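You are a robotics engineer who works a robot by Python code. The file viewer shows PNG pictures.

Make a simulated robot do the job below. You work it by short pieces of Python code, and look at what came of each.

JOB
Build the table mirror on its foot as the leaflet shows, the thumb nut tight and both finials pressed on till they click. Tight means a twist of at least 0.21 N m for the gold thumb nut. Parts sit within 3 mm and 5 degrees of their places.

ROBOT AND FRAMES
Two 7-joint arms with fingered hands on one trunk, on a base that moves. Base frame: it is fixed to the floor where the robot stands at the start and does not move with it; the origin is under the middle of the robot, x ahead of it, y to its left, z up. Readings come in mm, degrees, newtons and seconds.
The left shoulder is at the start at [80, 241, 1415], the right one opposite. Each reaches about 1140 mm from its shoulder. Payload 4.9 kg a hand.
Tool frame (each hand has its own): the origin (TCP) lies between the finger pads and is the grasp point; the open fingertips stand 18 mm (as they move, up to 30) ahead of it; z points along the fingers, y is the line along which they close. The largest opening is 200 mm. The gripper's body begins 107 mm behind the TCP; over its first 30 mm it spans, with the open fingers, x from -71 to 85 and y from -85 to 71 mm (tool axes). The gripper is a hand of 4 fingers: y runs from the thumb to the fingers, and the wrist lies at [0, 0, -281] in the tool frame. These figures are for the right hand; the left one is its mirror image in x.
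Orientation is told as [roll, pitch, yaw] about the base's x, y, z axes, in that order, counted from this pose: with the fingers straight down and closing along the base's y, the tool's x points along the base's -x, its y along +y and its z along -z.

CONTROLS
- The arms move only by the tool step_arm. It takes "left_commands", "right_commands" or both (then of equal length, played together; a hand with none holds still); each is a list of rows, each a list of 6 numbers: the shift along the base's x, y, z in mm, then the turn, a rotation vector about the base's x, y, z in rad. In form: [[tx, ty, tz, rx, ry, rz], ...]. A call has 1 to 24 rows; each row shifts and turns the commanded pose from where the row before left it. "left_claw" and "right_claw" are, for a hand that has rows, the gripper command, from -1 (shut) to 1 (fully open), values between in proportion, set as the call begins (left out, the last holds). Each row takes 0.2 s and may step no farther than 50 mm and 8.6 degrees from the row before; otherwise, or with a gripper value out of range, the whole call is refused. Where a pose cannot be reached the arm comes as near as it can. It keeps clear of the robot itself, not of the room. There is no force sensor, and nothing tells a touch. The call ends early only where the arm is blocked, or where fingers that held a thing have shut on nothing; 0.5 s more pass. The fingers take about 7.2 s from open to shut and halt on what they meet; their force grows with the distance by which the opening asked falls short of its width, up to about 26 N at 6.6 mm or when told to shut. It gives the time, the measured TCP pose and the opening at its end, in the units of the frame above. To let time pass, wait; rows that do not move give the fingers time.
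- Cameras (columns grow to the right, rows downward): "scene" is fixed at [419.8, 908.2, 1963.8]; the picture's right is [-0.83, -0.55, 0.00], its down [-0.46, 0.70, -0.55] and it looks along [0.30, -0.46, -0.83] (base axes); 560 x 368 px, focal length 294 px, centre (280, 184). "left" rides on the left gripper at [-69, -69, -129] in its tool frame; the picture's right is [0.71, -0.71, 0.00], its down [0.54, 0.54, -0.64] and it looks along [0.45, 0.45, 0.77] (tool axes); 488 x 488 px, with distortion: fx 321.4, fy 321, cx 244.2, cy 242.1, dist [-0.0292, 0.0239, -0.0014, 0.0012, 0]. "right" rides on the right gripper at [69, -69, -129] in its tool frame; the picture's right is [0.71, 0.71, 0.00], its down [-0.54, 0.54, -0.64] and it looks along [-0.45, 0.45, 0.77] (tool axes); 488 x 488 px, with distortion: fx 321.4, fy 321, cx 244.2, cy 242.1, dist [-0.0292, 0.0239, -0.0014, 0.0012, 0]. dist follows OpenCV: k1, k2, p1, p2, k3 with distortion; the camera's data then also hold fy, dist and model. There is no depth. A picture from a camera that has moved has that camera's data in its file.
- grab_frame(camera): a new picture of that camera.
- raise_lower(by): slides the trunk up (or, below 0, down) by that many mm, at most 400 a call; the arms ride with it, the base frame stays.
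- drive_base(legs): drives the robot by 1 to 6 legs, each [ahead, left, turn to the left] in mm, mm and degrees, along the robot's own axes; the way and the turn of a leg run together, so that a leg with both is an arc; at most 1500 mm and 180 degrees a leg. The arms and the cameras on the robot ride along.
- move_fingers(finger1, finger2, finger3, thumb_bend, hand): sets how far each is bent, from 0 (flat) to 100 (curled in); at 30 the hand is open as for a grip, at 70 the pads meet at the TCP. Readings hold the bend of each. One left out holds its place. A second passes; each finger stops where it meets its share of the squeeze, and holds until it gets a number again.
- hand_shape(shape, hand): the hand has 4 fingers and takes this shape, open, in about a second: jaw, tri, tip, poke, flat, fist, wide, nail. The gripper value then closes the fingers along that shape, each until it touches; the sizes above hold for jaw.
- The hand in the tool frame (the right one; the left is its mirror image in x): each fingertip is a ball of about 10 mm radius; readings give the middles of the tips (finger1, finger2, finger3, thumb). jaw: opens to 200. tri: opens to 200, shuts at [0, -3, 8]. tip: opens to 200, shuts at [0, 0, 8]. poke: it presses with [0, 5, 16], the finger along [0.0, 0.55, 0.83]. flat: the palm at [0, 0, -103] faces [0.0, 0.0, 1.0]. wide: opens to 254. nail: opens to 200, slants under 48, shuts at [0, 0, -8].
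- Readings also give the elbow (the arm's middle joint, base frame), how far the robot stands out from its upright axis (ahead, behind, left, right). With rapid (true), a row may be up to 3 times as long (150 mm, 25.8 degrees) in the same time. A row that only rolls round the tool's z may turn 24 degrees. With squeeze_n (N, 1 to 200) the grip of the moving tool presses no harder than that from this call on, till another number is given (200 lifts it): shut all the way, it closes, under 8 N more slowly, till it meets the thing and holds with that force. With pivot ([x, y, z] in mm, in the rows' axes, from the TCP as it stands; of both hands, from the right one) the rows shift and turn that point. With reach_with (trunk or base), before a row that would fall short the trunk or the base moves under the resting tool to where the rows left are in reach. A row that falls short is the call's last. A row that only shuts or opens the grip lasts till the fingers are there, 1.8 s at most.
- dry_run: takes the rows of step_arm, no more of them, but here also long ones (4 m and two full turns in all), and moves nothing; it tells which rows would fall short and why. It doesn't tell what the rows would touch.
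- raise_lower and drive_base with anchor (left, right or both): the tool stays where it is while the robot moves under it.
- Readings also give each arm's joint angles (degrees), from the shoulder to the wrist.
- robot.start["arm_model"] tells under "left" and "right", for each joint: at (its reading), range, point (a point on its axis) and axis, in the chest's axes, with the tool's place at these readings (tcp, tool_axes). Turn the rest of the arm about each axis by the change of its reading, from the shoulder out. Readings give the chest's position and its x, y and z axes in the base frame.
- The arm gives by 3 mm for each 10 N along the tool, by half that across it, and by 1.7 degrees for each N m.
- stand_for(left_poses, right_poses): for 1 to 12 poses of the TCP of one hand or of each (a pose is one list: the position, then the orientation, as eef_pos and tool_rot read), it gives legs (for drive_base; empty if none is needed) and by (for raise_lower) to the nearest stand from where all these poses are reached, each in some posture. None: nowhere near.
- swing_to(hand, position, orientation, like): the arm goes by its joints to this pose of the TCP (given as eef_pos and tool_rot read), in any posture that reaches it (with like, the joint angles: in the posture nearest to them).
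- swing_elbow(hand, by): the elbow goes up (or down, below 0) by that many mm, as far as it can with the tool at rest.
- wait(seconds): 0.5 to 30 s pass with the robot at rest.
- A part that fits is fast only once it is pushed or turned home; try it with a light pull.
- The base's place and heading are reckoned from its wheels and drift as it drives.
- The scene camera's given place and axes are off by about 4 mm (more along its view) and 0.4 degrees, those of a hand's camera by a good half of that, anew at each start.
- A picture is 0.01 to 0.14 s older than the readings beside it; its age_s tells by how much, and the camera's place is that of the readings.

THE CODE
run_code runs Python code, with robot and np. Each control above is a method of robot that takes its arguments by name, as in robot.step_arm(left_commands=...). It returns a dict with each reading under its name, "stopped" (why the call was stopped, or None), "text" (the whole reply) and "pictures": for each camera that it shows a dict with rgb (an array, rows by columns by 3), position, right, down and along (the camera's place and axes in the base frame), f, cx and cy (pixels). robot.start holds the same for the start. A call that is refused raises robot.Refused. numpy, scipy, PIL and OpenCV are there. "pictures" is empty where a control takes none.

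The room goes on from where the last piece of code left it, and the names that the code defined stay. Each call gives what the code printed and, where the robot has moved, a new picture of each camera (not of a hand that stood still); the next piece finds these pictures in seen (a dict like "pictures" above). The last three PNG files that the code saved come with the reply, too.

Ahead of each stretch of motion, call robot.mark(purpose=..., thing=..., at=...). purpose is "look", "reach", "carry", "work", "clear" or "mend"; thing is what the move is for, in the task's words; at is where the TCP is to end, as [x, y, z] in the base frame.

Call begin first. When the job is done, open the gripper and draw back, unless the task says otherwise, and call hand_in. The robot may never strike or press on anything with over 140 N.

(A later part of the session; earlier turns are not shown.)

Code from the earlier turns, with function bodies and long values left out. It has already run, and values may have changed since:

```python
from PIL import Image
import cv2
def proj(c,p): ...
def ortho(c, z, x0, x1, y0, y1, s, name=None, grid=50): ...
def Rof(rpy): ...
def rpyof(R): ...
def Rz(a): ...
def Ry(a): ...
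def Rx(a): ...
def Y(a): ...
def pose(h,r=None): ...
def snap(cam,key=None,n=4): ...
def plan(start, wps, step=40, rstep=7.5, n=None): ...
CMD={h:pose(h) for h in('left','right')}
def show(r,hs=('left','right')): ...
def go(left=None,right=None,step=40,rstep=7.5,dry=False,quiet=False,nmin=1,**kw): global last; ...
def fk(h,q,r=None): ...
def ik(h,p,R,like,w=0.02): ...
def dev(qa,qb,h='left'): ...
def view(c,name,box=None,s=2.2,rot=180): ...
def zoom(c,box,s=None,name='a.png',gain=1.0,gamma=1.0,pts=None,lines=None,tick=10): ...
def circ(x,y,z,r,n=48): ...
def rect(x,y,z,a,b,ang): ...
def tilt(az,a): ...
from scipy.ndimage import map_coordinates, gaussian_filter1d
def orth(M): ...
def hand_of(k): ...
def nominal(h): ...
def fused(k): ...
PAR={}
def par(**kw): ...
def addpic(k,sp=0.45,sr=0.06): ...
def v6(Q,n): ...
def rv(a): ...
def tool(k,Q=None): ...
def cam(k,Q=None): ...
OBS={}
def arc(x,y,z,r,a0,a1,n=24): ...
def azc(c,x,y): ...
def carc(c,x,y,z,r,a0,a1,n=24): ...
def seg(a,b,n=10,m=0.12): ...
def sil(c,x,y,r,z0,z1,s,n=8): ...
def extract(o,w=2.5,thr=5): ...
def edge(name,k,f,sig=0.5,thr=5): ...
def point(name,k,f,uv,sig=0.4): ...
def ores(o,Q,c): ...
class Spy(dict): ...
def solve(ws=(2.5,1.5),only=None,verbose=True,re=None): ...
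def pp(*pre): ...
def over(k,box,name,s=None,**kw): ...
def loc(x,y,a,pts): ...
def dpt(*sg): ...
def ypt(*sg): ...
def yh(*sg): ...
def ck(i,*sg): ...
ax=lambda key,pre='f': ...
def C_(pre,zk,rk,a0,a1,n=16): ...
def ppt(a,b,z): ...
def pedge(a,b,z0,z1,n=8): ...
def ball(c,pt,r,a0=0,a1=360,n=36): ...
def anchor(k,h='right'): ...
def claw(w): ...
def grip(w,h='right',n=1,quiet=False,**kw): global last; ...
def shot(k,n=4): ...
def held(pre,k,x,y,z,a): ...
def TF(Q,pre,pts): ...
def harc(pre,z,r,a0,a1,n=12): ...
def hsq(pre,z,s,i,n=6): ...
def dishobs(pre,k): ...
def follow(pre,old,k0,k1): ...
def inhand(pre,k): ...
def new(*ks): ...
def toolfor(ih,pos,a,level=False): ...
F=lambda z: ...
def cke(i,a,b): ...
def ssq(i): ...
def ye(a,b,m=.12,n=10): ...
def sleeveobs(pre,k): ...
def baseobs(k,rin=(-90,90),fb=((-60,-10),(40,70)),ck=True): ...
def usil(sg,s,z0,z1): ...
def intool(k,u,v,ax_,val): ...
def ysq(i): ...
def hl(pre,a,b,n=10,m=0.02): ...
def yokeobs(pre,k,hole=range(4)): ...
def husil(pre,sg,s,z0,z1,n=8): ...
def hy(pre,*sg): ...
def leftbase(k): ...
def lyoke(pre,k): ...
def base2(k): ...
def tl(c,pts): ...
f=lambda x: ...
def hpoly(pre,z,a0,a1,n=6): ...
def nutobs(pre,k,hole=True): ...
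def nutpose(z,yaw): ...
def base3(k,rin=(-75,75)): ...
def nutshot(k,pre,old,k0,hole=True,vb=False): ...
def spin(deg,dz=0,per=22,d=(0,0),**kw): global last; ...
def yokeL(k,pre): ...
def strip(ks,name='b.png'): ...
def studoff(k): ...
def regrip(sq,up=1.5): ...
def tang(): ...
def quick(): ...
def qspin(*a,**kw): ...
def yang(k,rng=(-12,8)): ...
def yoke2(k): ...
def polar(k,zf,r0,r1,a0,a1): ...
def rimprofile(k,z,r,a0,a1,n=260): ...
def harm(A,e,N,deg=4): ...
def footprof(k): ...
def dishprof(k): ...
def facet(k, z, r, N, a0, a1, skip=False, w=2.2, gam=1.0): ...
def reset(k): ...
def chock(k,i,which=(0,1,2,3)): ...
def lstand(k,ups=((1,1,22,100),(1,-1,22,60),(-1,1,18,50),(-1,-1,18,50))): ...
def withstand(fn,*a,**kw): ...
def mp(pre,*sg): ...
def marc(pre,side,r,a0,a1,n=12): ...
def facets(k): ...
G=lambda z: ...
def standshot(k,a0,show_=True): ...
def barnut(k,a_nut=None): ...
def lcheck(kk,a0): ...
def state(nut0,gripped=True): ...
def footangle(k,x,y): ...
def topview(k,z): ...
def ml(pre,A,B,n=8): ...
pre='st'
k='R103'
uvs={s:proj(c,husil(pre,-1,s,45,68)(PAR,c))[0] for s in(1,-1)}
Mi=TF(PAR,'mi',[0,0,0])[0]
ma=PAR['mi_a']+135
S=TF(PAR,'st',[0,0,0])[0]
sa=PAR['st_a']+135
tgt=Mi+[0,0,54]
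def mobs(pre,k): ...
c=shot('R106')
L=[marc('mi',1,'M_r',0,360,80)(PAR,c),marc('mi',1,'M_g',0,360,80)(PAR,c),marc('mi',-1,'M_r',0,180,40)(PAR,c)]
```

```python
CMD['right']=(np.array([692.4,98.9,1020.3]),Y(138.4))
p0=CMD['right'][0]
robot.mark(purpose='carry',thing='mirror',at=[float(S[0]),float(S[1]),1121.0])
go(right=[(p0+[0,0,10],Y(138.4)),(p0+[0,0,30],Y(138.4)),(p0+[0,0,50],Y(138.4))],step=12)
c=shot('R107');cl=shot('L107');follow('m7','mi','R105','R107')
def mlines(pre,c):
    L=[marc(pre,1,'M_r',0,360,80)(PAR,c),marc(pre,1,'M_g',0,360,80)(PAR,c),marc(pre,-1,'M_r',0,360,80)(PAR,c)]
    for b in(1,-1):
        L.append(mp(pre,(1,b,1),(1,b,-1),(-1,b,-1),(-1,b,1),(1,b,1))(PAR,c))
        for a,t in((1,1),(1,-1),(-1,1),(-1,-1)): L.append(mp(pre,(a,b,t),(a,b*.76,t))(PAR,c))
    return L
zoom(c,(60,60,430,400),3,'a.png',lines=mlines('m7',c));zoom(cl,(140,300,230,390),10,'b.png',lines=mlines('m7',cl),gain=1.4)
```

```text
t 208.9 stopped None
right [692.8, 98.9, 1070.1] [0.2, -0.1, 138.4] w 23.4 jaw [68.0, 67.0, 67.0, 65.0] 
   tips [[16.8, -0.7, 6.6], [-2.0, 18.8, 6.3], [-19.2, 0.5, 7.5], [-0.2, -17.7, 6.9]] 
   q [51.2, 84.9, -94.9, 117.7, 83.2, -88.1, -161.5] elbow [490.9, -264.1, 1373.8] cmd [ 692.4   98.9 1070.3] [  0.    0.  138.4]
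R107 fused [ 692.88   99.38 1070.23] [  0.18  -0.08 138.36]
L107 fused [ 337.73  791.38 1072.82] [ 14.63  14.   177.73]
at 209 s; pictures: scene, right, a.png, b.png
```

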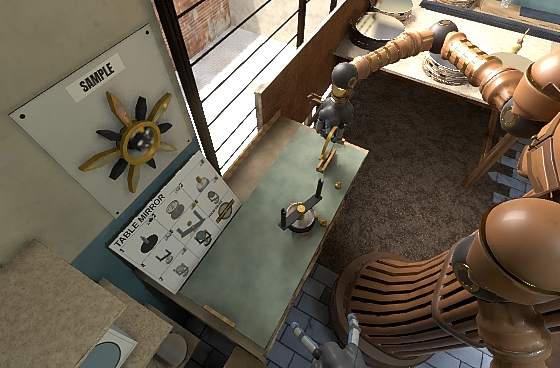

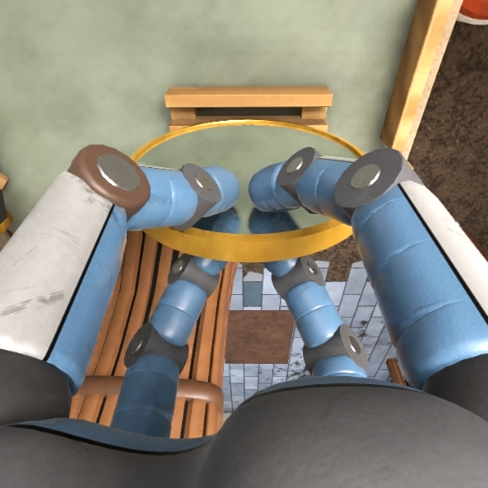

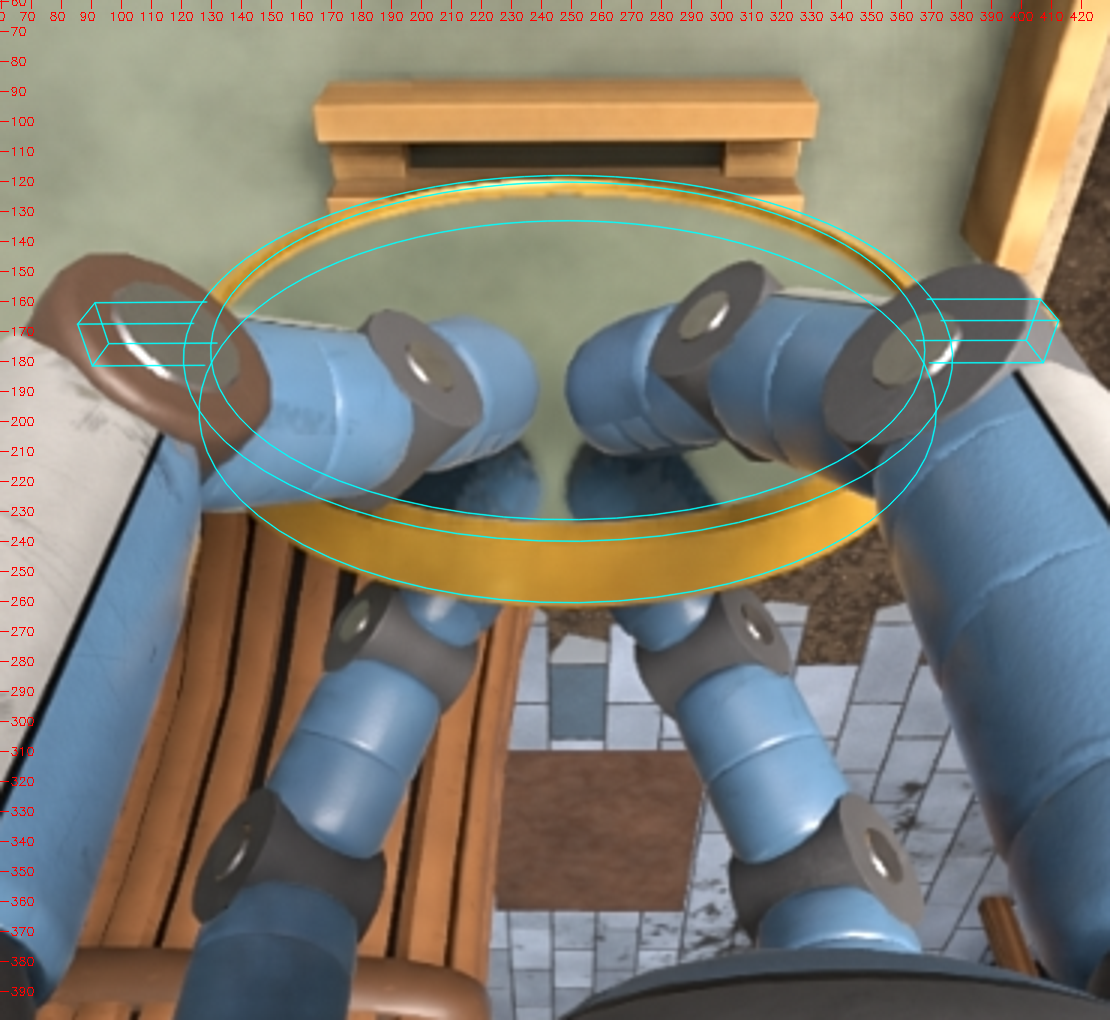

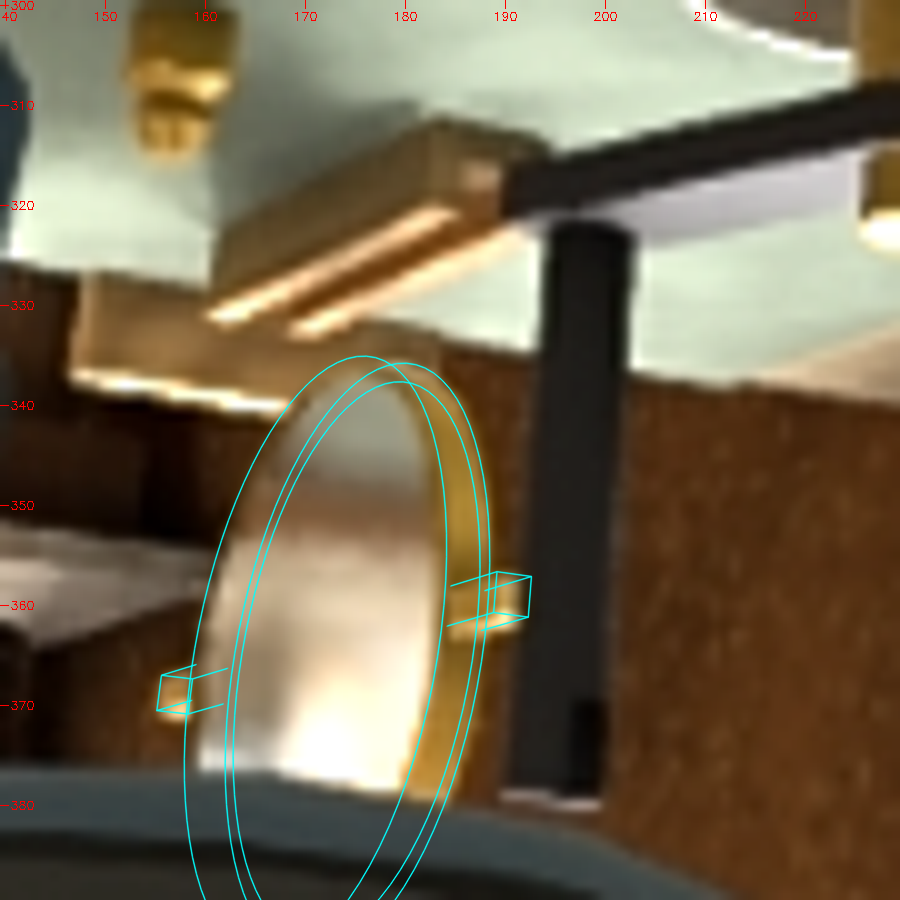

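```python
def mobs(pre,k):
    edge('t2',k,marc(pre,-1,'M_r',44,137,24));edge('tg',k,marc(pre,1,'M_g',65,115,14));edge('tg2',k,marc(pre,1,'M_g',45,56,5))
    edge('oL',k,marc(pre,1,'M_r',-50,-19,12));edge('oR',k,marc(pre,1,'M_r',-152,-128,10));edge('oM',k,marc(pre,1,'M_r',-125,-53,12))
mobs('m7','R107');solve(ws=(3,2,1.5),verbose=new('R107'),re=new('R107'));pp('m7_','M_','R107')
ih=inhand('m7','R107');print(ih)
S=TF(PAR,'st',[0,0,0])[0]
pT,RT=toolfor(ih,[S[0],S[1],1093.0],PAR['st_a'],level=True);print(pT,rpyof(RT))
over('R107',(110,100,390,280),'a.png',4)
```

```text
R107:t2[23] -0.05/0.13; R107:tg[13] +0.11/0.18; R107:tg2[1] -1.28/1.28; R107:oL[12] +0.12/0.51; R107:oR[10] +0.16/0.53; R107:oM[11] -0.18/0.26
M_r=74.70±0.18, M_t=12.17±0.12, M_l=98.41±0.20, M_s=9.53±0.15, M_g=69.69±0.19, R107_0=0.00±0.45, R107_1=-0.00±0.45, R107_2=-0.00±0.45, R107_3=0.00±0.06, R107_4=-0.00±0.06, R107_5=0.00±0.06, m7_x=692.05±0.56, m7_y=97.80±0.48, m7_z=1018.18±0.86, m7_a=3.22±0.10, m7_rx=-0.26±2.54, m7_ry=0.24±0.19
(array([ 0.5 ,  1.57, 52.05]), array([[ 0.71, -0.71, -0.  ],
       [-0.71, -0.71, -0.  ],
       [ 0.  ,  0.  , -1.  ]]))
[ 641.58  414.3  1145.06] [ -0.17  -0.07 120.41]
at 209 s; pictures: a.png
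```

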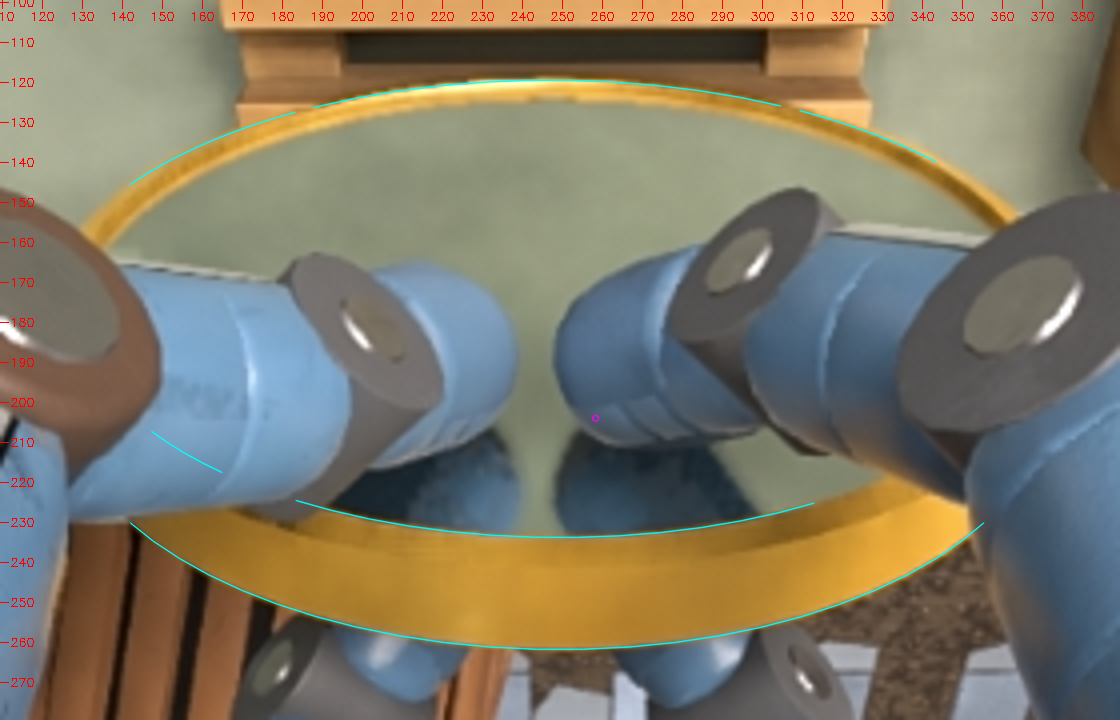

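```python
def mobs(pre,k):
    edge('t2',k,marc(pre,-1,'M_r',46,135,24));edge('tg',k,marc(pre,1,'M_g',68,128,18))
    edge('oL',k,marc(pre,1,'M_r',-50,-19,12));edge('oR',k,marc(pre,1,'M_r',-158,-128,12));edge('oM',k,marc(pre,1,'M_r',-125,-53,12))
del OBS['R107:tg2'];mobs('m7','R107')
nv=Rz(PAR['st_a'])@np.array([1.,0,0]);tv=Rz(PAR['st_a'])@np.array([0,1.,0]);ez=np.array([0,0,1.])
W=[([693,125,1115],Y(137)),([694,220,1155],Y(130)),(pT+58*nv-35*tv+14*ez,Y(121)),(pT+32*nv-3*tv+12*ez,RT),(pT+6*nv+7*ez,RT),(pT,RT)]
go(right=W,step=30)
c=shot('R108');cl=shot('L108');follow('m8','m7','R107','R108')
def slines(pre,c,sw=10.2):
    L=[]
    for sg in(1,-1):
        L.append(TF(PAR,pre,arc(0,sg*PAR['y_u'],124,PAR['u_r'],0,360,30)))
        for s in(1,-1): L.append(husil(pre,sg,s,13,124)(PAR,c))
    L+= [hl(pre,(1,-102,0),(1,102,0))(PAR,c),hl(pre,(1,-102,1),(1,102,1))(PAR,c)]
    return L
zoom(c,(0,0,488,400),3,'a.png',lines=mlines('m8',c)+slines('st',c));zoom(cl,(170,290,310,430),8,'b.png',lines=mlines('m8',cl)+slines('st',cl),gain=1.4)
```

```text
t 213.2 stopped None
right [641.1, 413.5, 1145.8] [-0.5, -0.3, 120.8] w 23.4 jaw [68.0, 67.0, 67.0, 65.0] 
   tips [[18.0, -1.5, 6.0], [-1.5, 18.5, 6.7], [-18.1, 1.5, 6.7], [-0.2, -17.7, 6.9]] 
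   q [13.2, 90.0, -88.2, 107.3, 90.2, -91.0, -116.7] elbow [625.0, -2.7, 1416.0] cmd [ 641.58  414.3  1145.06] [ -0.17  -0.07 120.41]
R108 fused [ 641.27  414.5  1145.97] [ -0.5   -0.37 120.82]
L108 fused [ 337.68  791.81 1072.59] [ 14.64  14.   177.74]
at 213 s; pictures: scene, right, a.png, b.png
```

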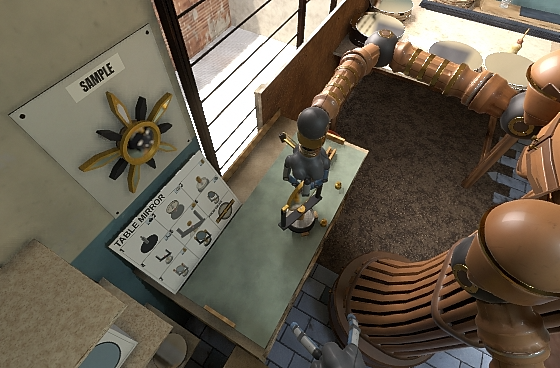

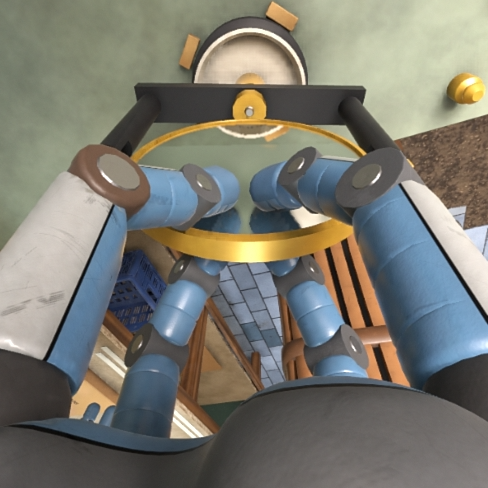

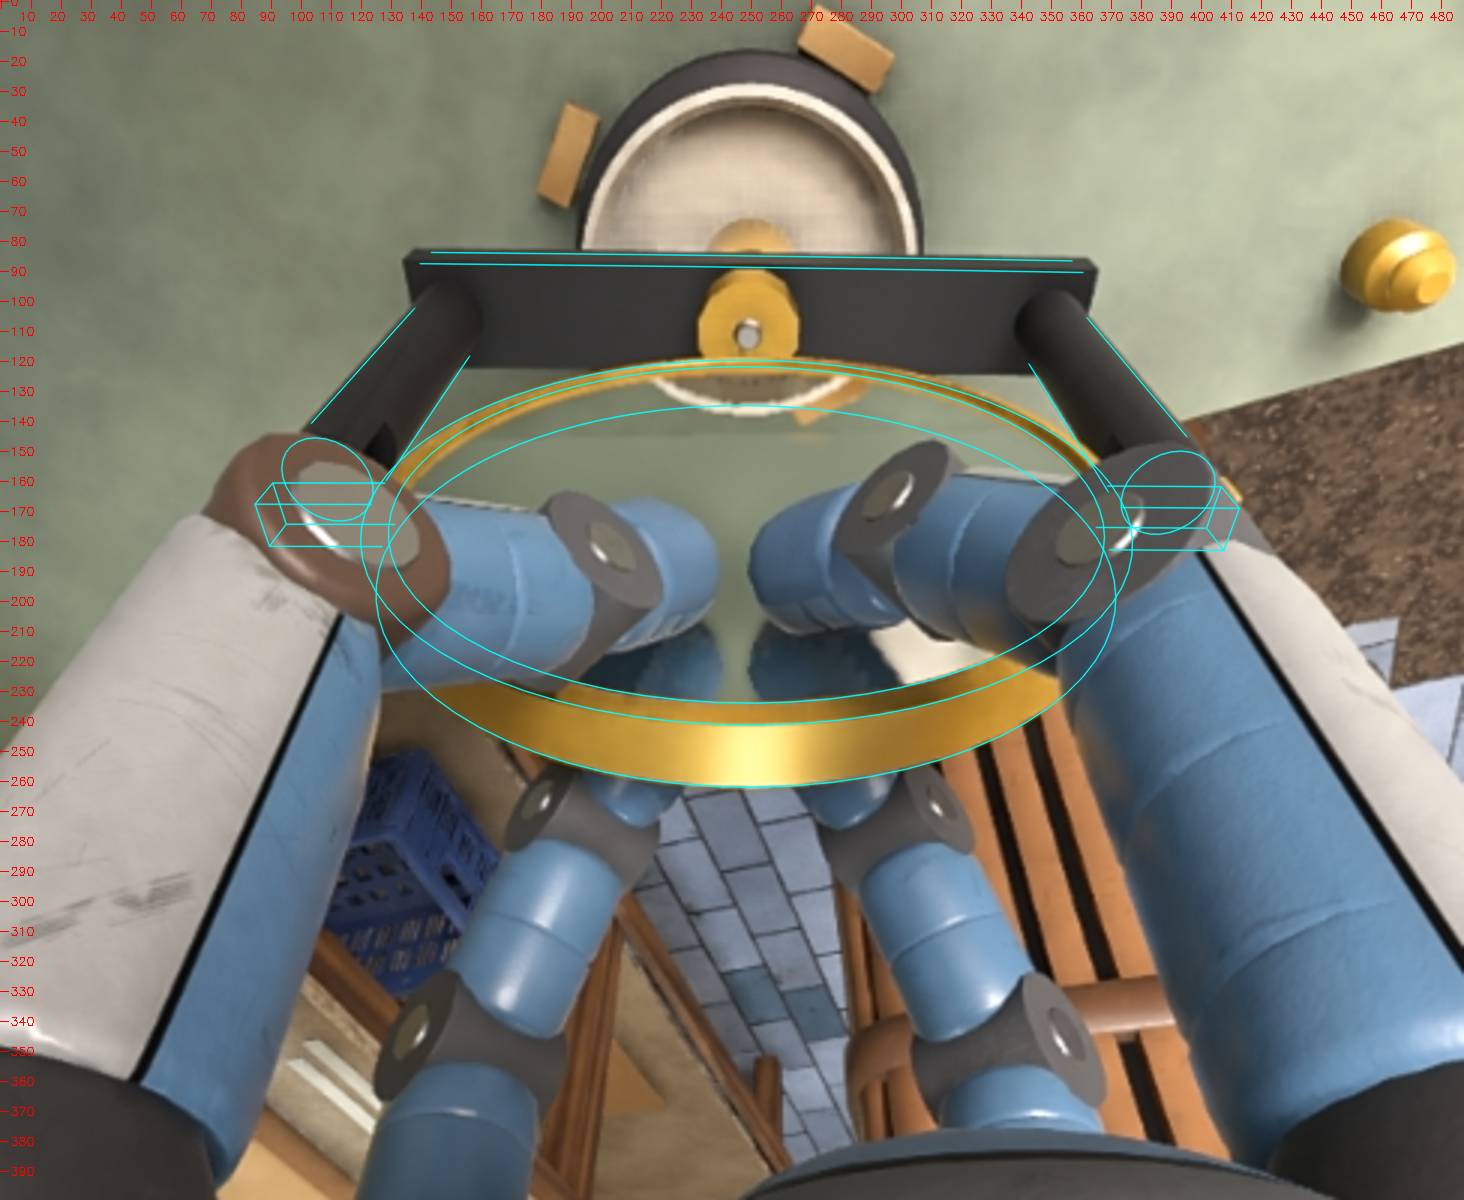

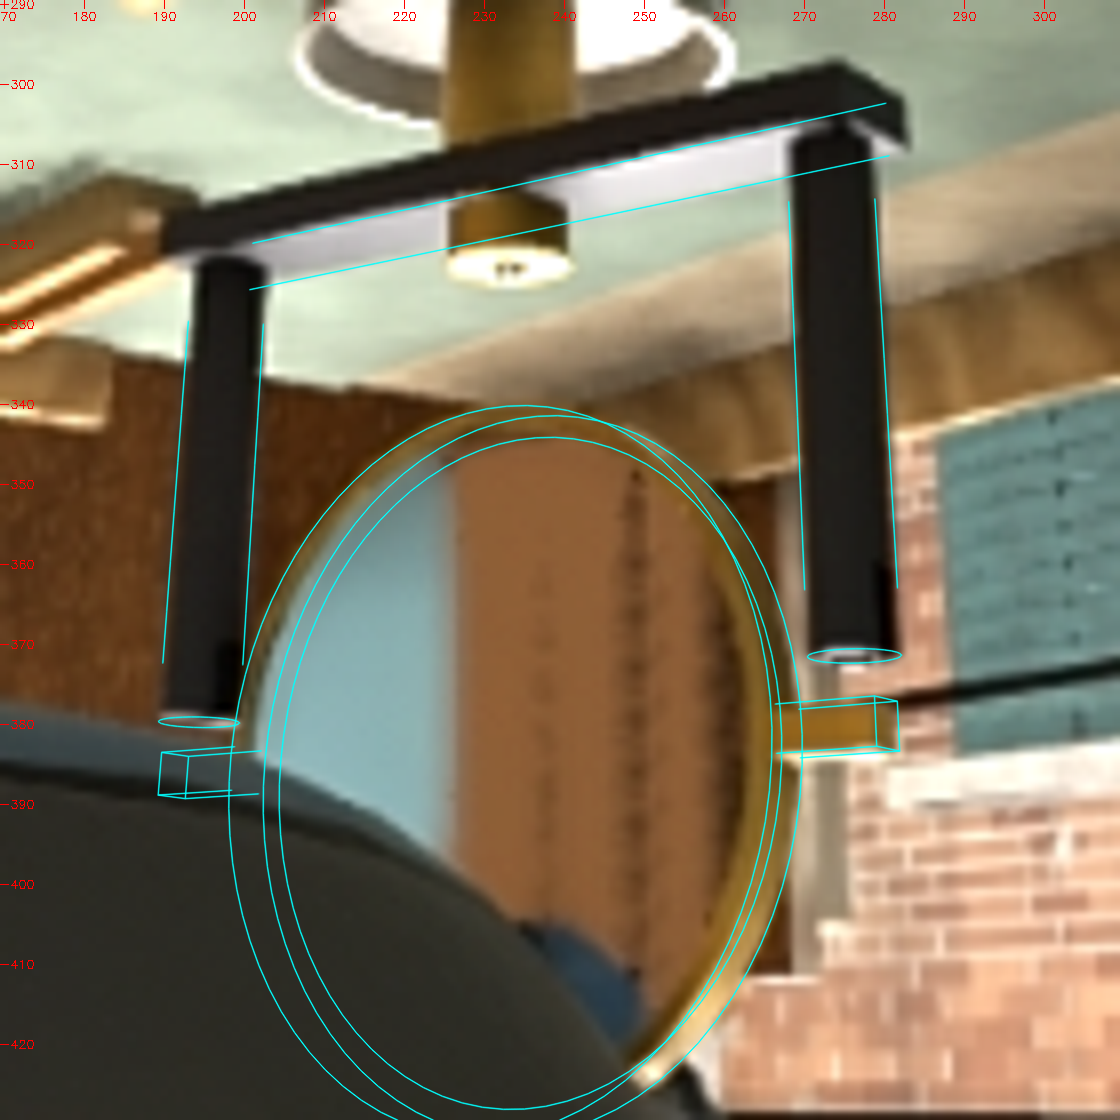

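```python
def sobs(pre,k,z1=95):
    c=cam(k)
    for i in(0,3):
        if proj(c,[[641+75*np.cos(np.radians(48.6+90*i)),413+75*np.sin(np.radians(48.6+90*i)),900]])[0][1]>8: chock(k,i,(0,1))
    edge('dr',k,C_(pre,'do_h','d_ri',-70,70,20),thr=2)
    edge('e0',k,hl(pre,(1,-55,0),(1,-101,0)));edge('e2',k,hl(pre,(1,55,0),(1,101,0)))
    edge('e1',k,hl(pre,(-1,-48,1),(-1,-76,1),6));edge('e1b',k,hl(pre,(-1,48,1),(-1,76,1),6))
    for sg in(1,-1):
        for s in(1,-1): edge(f'u{sg}{s}',k,husil(pre,sg,s,40,z1))
def lmobs(pre,k):
    edge('mo',k,marc(pre,1,'M_r',8,50,10));edge('mo2',k,marc(pre,1,'M_r',-72,-55,5))
    edge('pa',k,ml(pre,(-1,.78,-1),(-1,.95,-1),6));edge('pe',k,ml(pre,(1,1,-.3),(1,1,.8),4))
sobs('st','R108',105);mobs('m8','R108');lstand('L108',ups=((1,1,22,100),(1,-1,22,100),(-1,1,18,40),(-1,-1,18,40)));lmobs('m8','L108')
solve(ws=(2.5,1.5),verbose=new('R108','L108'),re=new('R108','L108','R107'));pp('m8_','st_','M_','R108','L108')
def rel(m,s='st'):
    O=TF(PAR,s,[0,0,0])[0];A=(TF(PAR,s,np.eye(3))-O).T
    P=(TF(PAR,m,[[0,91,0],[0,0,0],[0,-91,0],[0,0,1]])-O)@A
    print('pin+',P[0].round(2),'centre',P[1].round(2),'pin-',P[2].round(2),'lean',np.degrees((P[3]-P[1])[0]).round(2),'yaw',round(PAR[m+'_a']-PAR[s+'_a'],2));return P
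rel('m8')
c=cam('R108');zoom(c,(370,130,430,190),14,'a.png',lines=mlines('m8',c));zoom(c,(190,100,310,160),9,'b.png',gain=1.3)
for n in['oL','oM','oR','t2','tg']: print(n,ores(OBS['R108:'+n],PAR,c).round(2))
```

```text
R108:ck00[6] +0.15/0.21; R108:ck01[6] -0.22/0.25; R108:ck30[6] -0.24/0.25; R108:ck31[6] +0.37/0.38; R108:dr[20] -0.10/0.15; R108:e0[10] -0.10/0.13; R108:e2[10] +0.01/0.12; R108:e1[5] +0.13/0.18; R108:e1b[5] +0.16/0.51; R108:u11[8] -0.03/0.05; R108:u1-1[8] +0.11/0.13; R108:u-11[7] -0.01/0.44; R108:u-1-1[8] +0.02/0.07; R108:t2[24] +0.01/0.34; R108:tg[16] +0.06/0.20; R108:oL[12] +0.08/0.14; R108:oR[11] +0.11/0.37; R108:oM[11] -0.12/0.81; L108:fbot[6] +0.07/0.10; L108:fbot2[6] -0.05/0.13; L108:u11[8] +0.08/0.17; L108:u1-1[8] -0.09/0.14; L108:u-11[8] +0.18/0.20; L108:u-1-1[8] -0.14/0.18; L108:b1[14] +0.01/0.11; L108:b3[6] +0.03/0.08; L108:mo[9] +0.25/0.52; L108:mo2[5] +0.14/0.23; L108:pa[6] -0.05/0.27; L108:pe[4] -0.25/0.26
st_x=640.82±0.16, st_y=413.43±0.16, st_z=957.17±0.51, st_a=-14.79±0.07, st_rx=-0.07±0.10, st_ry=-0.02±0.11, M_r=74.73±0.14, M_t=12.19±0.11, M_l=98.38±0.18, M_s=9.52±0.15, M_g=69.67±0.16, R108_0=-0.56±0.23, R108_1=0.25±0.22, R108_2=0.12±0.33, R108_3=0.02±0.05, R108_4=0.07±0.05, R108_5=0.01±0.05, L108_0=-0.05±0.39, L108_1=-0.05±0.38, L108_2=0.06±0.37, L108_3=-0.01±0.05, L108_4=-0.01±0.05, L108_5=-0.01±0.04, m8_x=639.68±0.28, m8_y=414.06±0.23, m8_z=1093.58±0.59, m8_a=-13.94±0.09, m8_rx=1.28±0.31, m8_ry=-0.46±0.14
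pin+ [ -2.52  91.13 138.67] centre [ -1.17   0.16 136.41] pin- [  0.18 -90.8  134.15] lean -0.08 yaw 0.85
oL [ 0.05  0.25  0.04 -0.06 -0.07  0.13  0.02 -0.08  0.11  0.21  0.21  0.2 ]
oM [-1.26 -0.87 -0.78  0.31  1.31  1.4  -0.51 -0.42 -0.23 -0.14 -0.14]
oR [ 0.77  0.56  0.46  0.26  0.16 -0.04 -0.14 -0.15 -0.25 -0.45  0.05]
t2 [-0.09 -0.09  0.22  0.02  0.02 -0.28 -0.18 -0.18  0.02  0.02 -0.08 -0.08
  0.12 -0.08  0.12 -0.18  0.02 -0.08  0.72 -0.28 -0.28 -0.27 -0.17  1.33]
tg [ 0.04 -0.06  0.14 -0.06  0.03  0.13  0.13  0.23  0.33  0.42  0.22  0.02
 -0.08 -0.18  0.02 -0.37]
at 213 s; pictures: a.png, b.png
```

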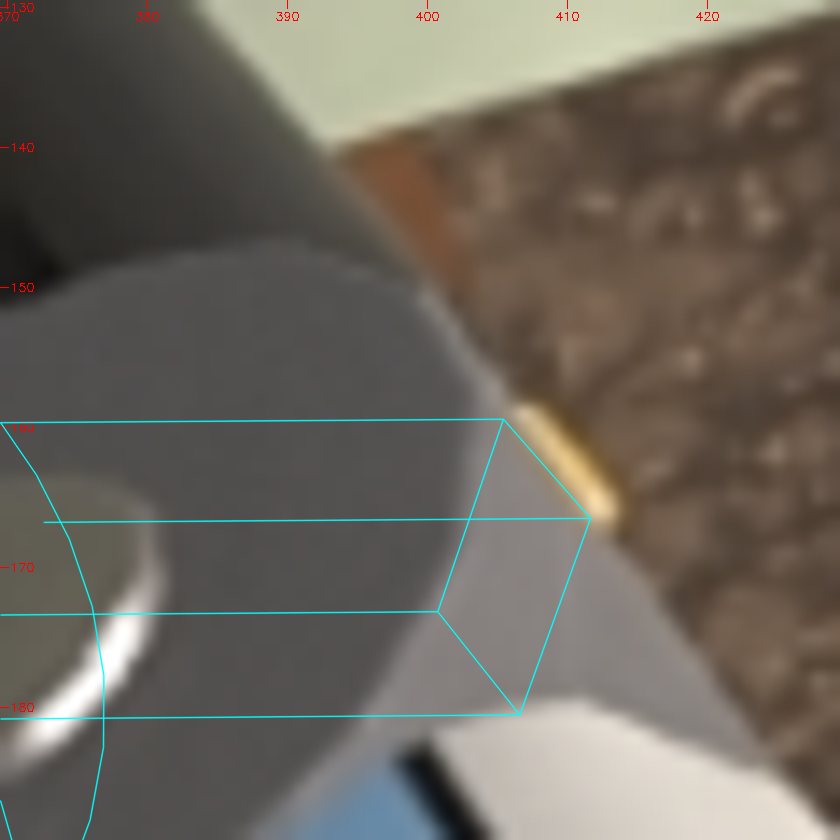

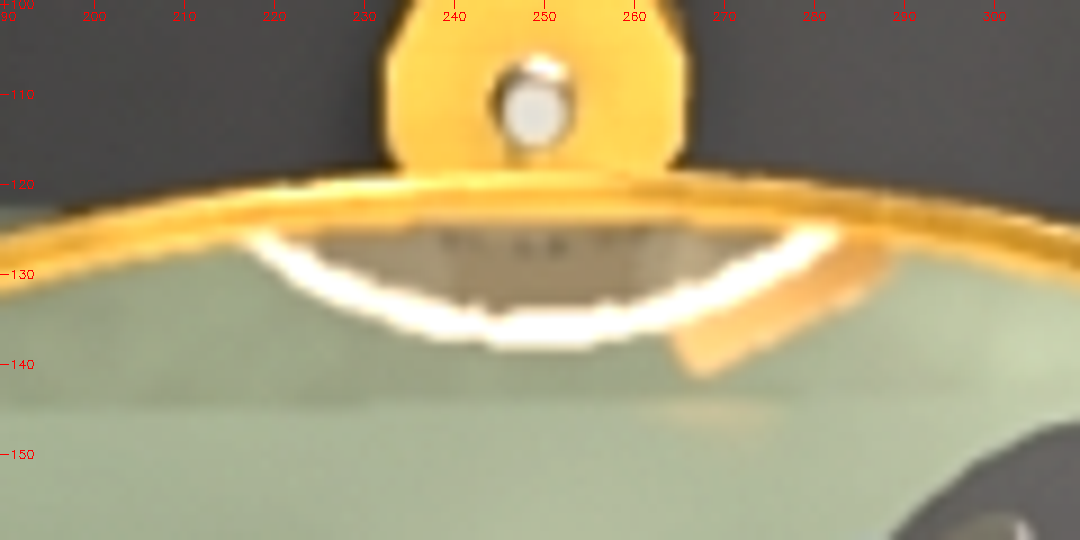

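```python
def mobs(pre,k):
    edge('t2',k,marc(pre,-1,'M_r',46,130,24));edge('tg',k,marc(pre,1,'M_g',68,124,18))
    edge('oL',k,marc(pre,1,'M_r',-50,-19,12));edge('oR',k,marc(pre,1,'M_r',-152,-128,10));edge('oM',k,marc(pre,1,'M_r',-74,-55,6));edge('oN',k,marc(pre,1,'M_r',-125,-106,6))
mobs('m8','R108')
point('pc','R108',mp('m8',(1,-1,-1),(1,-1,1)),[(407.6,158.4),(413.7,166.0)],.4)
solve(ws=(2,1.5),verbose=new('R108','L108'),re=new('R108','L108'));pp('m8_','st_','M_');rel('m8')
c=cam('R108');cl=cam('L108');zoom(c,(370,130,430,190),14,'a.png',lines=mlines('m8',c));zoom(cl,(255,360,295,400),22,'b.png',lines=mlines('m8',cl)+slines('st',cl));zoom(cl,(255,360,295,400),22,'c.png')
```

```text
R108:ck00[6] +0.15/0.21; R108:ck01[6] -0.23/0.25; R108:ck30[6] -0.27/0.29; R108:ck31[6] +0.36/0.37; R108:dr[20] -0.09/0.16; R108:e0[10] -0.08/0.12; R108:e2[10] +0.00/0.13; R108:e1[5] +0.14/0.19; R108:e1b[5] +0.13/0.50; R108:u11[8] -0.02/0.05; R108:u1-1[8] +0.11/0.13; R108:u-11[7] -0.03/0.42; R108:u-1-1[8] +0.01/0.07; R108:t2[24] -0.00/0.22; R108:tg[17] +0.03/0.19; R108:oL[12] +0.06/0.11; R108:oR[8] +0.74/1.01; R108:oM[6] -0.04/0.08; L108:fbot[6] +0.10/0.11; L108:fbot2[6] -0.05/0.12; L108:u11[8] +0.08/0.18; L108:u1-1[8] -0.09/0.14; L108:u-11[8] +0.17/0.20; L108:u-1-1[8] -0.16/0.19; L108:b1[14] -0.01/0.11; L108:b3[6] +0.01/0.07; L108:mo[9] +0.20/0.51; L108:mo2[5] +0.38/0.43; L108:pa[6] -0.13/0.28; L108:pe[4] -0.16/0.18; R108:oN[6] -0.44/0.45; R108:pc[4] -0.06/0.21
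st_x=640.84±0.16, st_y=413.44±0.16, st_z=957.18±0.51, st_a=-14.80±0.07, st_rx=-0.06±0.10, st_ry=-0.04±0.11, M_r=74.76±0.14, M_t=12.19±0.11, M_l=98.50±0.17, M_s=9.54±0.14, M_g=69.71±0.16, m8_x=640.10±0.27, m8_y=413.63±0.22, m8_z=1093.99±0.57, m8_a=-13.66±0.09, m8_rx=0.97±0.18, m8_ry=-0.40±0.11
pin+ [ -2.43  90.84 138.53] centre [ -0.62  -0.12 136.8 ] pin- [  1.18 -91.09 135.08] lean -0.09 yaw 1.14
at 213 s; pictures: a.png, b.png, c.png
```

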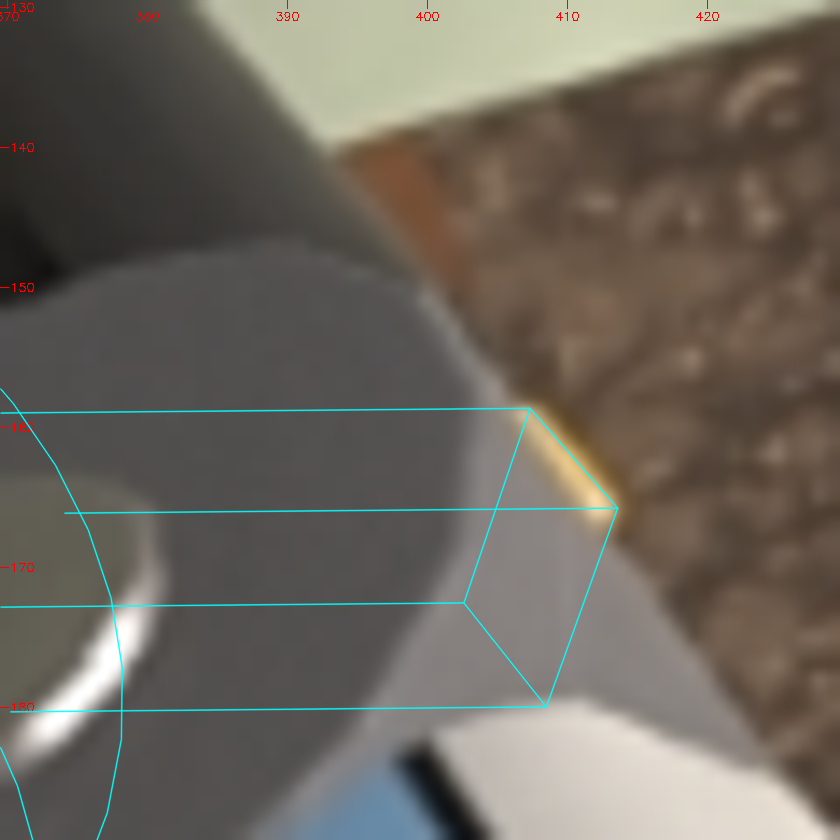

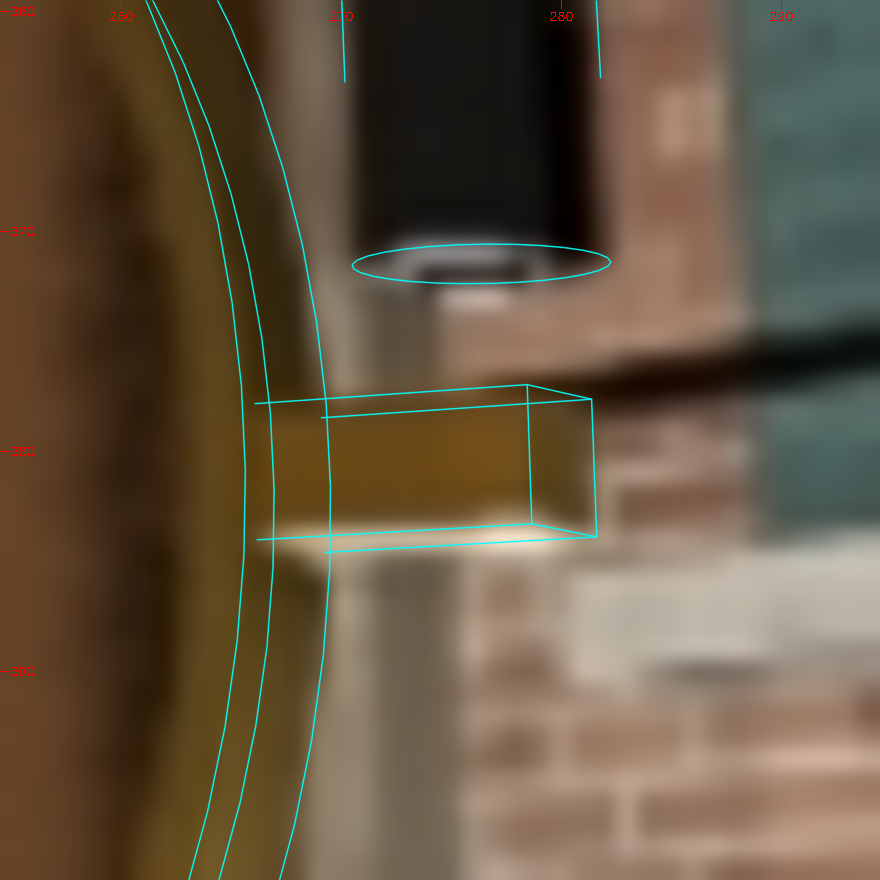

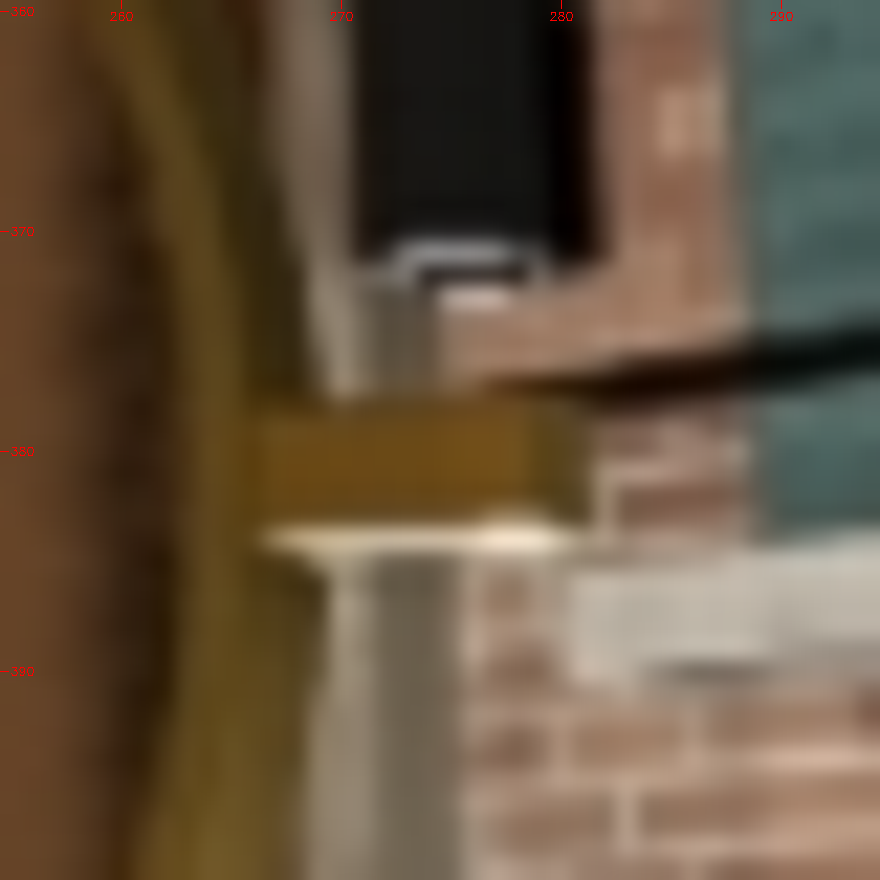

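```python
c=cam('R108')
A=zoom(c,(120,110,220,180),10,None,lines=mlines('m8',c)[:2]);B=zoom(c,(280,110,380,180),10,None,lines=mlines('m8',c)[:2])
Image.fromarray(np.vstack([A,B])).save('a.png')
A=zoom(c,(130,215,250,270),9,None,lines=mlines('m8',c)[:3]);B=zoom(c,(245,215,365,270),9,None,lines=mlines('m8',c)[:3])
Image.fromarray(np.vstack([A,B])).save('b.png')
A=zoom(c,(85,120,145,165),14,None,gain=3);B=zoom(c,(345,120,405,165),14,None,gain=3)
Image.fromarray(np.vstack([A,B])).save('c.png')
```

```text
at 213 s; pictures: a.png, b.png, c.png
```

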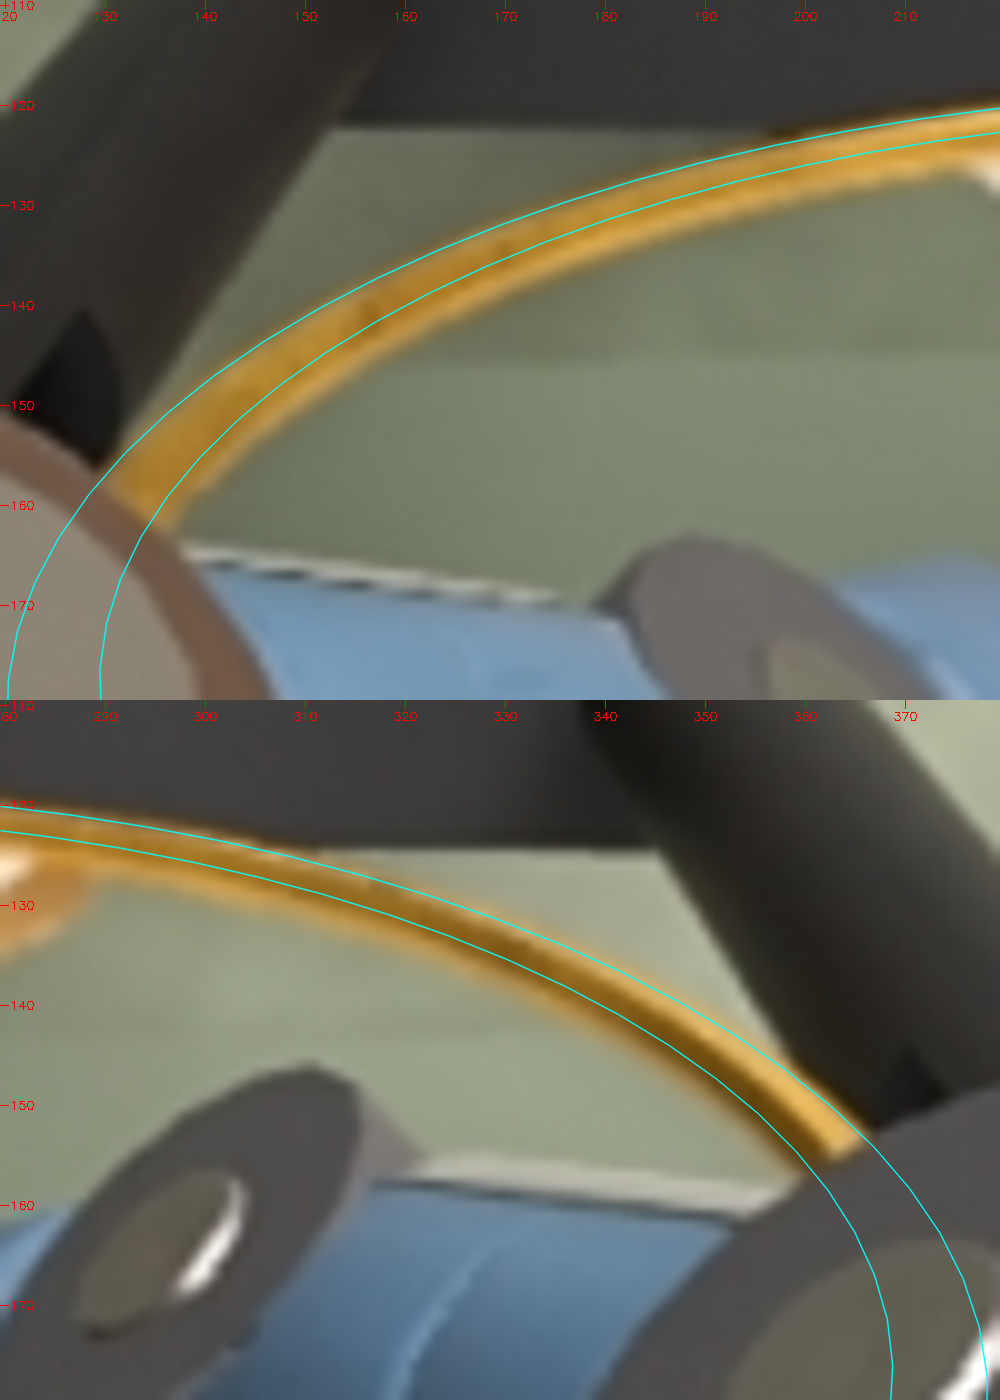

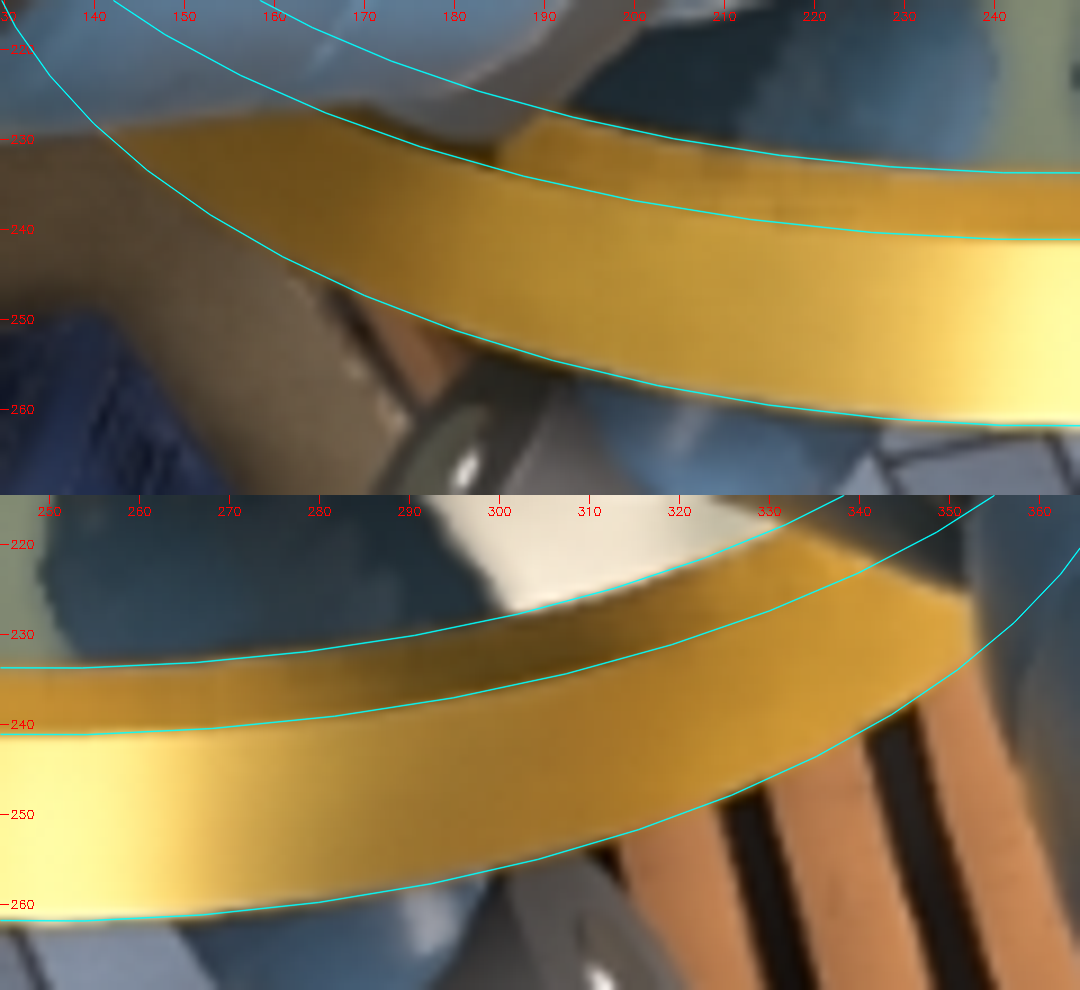

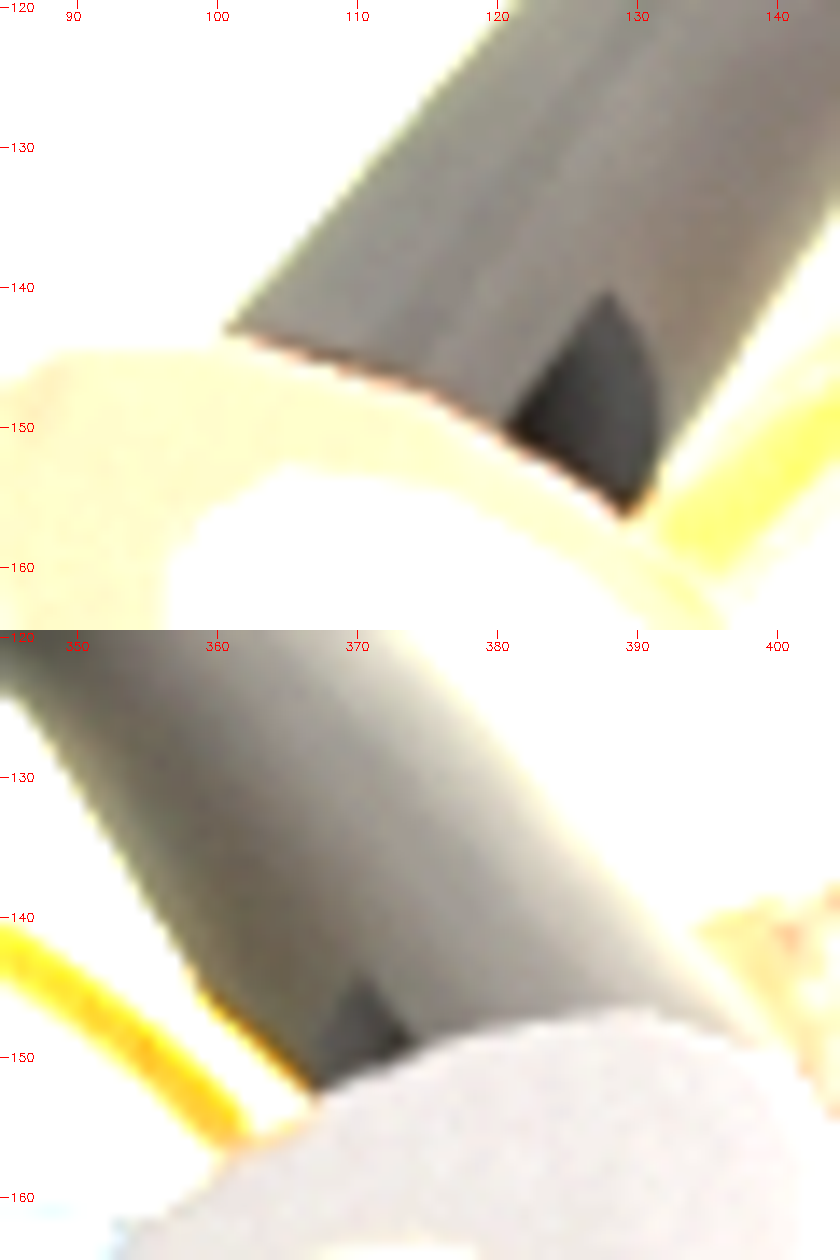

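```python
def extract(o,w=2.5,thr=5):
    c=cam(o['k']);uv=proj(c,o['f'](PAR,c));t=np.gradient(uv,axis=0);t/=np.linalg.norm(t,axis=1)[:,None];n=np.stack([-t[:,1],t[:,0]],1)
    s=np.arange(-w-1,w+1.01,0.1);im=c['rgb'].astype(np.float32);pr=0
    for dt in(-.6,0,.6):
        X=(uv[:,None]+dt*t[:,None]+s[None,:,None]*n[:,None]).astype(np.float32)
        pr=pr+cv2.remap(im,X[...,0],X[...,1],cv2.INTER_CUBIC)/3
    if o.get('mix') is not None: pr=(pr@np.array(o['mix'],float))[...,None]
    g=np.linalg.norm(gaussian_filter1d(pr,5,axis=1,order=1)*10,axis=2)[:,10:-10];s=s[10:-10]
    i=g.argmax(1);ok=(i>0)&(i<len(s)-1)&(g.max(1)>thr)
    o.update(uv=uv+s[i][:,None]*n,n=n,ok=ok)
def prof(k,f,w=6):
    c=cam(k);uv=proj(c,f(PAR,c));t=np.gradient(uv,axis=0);t/=np.linalg.norm(t,axis=1)[:,None];n=np.stack([-t[:,1],t[:,0]],1)
    s=np.arange(-w,w+.01,.5);X=(uv[:,None]+s[None,:,None]*n[:,None]).astype(np.float32)
    return s,cv2.remap(c['rgb'].astype(np.float32),X[...,0],X[...,1],cv2.INTER_CUBIC).mean(0)
for a0,a1 in((-45,-27),(-153,-135)):
    s,P=prof('R108',marc('m8',1,'M_r',a0,a1,30),9)
    print(a0,a1);print('s',s[4:26]);print('R',P[4:26,0].round());print('B',P[4:26,2].round());print('R-B',(P[:,0]-P[:,2])[:26].round())
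```

```text
-45 -27
s [-7.  -6.5 -6.  -5.5 -5.  -4.5 -4.  -3.5 -3.  -2.5 -2.  -1.5 -1.  -0.5
  0.   0.5  1.   1.5  2.   2.5  3.   3.5]
R [144. 164. 182. 191. 189. 181. 174. 171. 171. 172. 173. 173. 169. 157.
 139. 120. 108. 103. 102. 101. 101. 101.]
B [76. 77. 76. 71. 60. 47. 39. 37. 40. 44. 49. 58. 67. 71. 71. 70. 72. 78.
 82. 85. 86. 86.]
R-B [ 21.  26.  36.  51.  69.  88. 106. 120. 129. 134. 135. 134. 132. 129.
 123. 115. 102.  86.  68.  50.  36.  26.  20.  17.  15.  15.]
-153 -135
s [-7.  -6.5 -6.  -5.5 -5.  -4.5 -4.  -3.5 -3.  -2.5 -2.  -1.5 -1.  -0.5
  0.   0.5  1.   1.5  2.   2.5  3.   3.5]
R [163. 168. 172. 172. 166. 155. 143. 137. 136. 139. 147. 163. 181. 193.
 192. 183. 173. 167. 163. 162. 161. 160.]
B [114. 105.  94.  81.  65.  48.  34.  27.  25.  27.  34.  51.  74.  96.
 109. 116. 123. 130. 135. 138. 139. 139.]
R-B [ 21.  24.  29.  37.  49.  63.  78.  91. 101. 107. 109. 110. 111. 112.
 113. 112. 107.  97.  83.  66.  50.  37.  29.  24.  22.  21.]
at 213 s; pictures: none, as the robot has not moved
```

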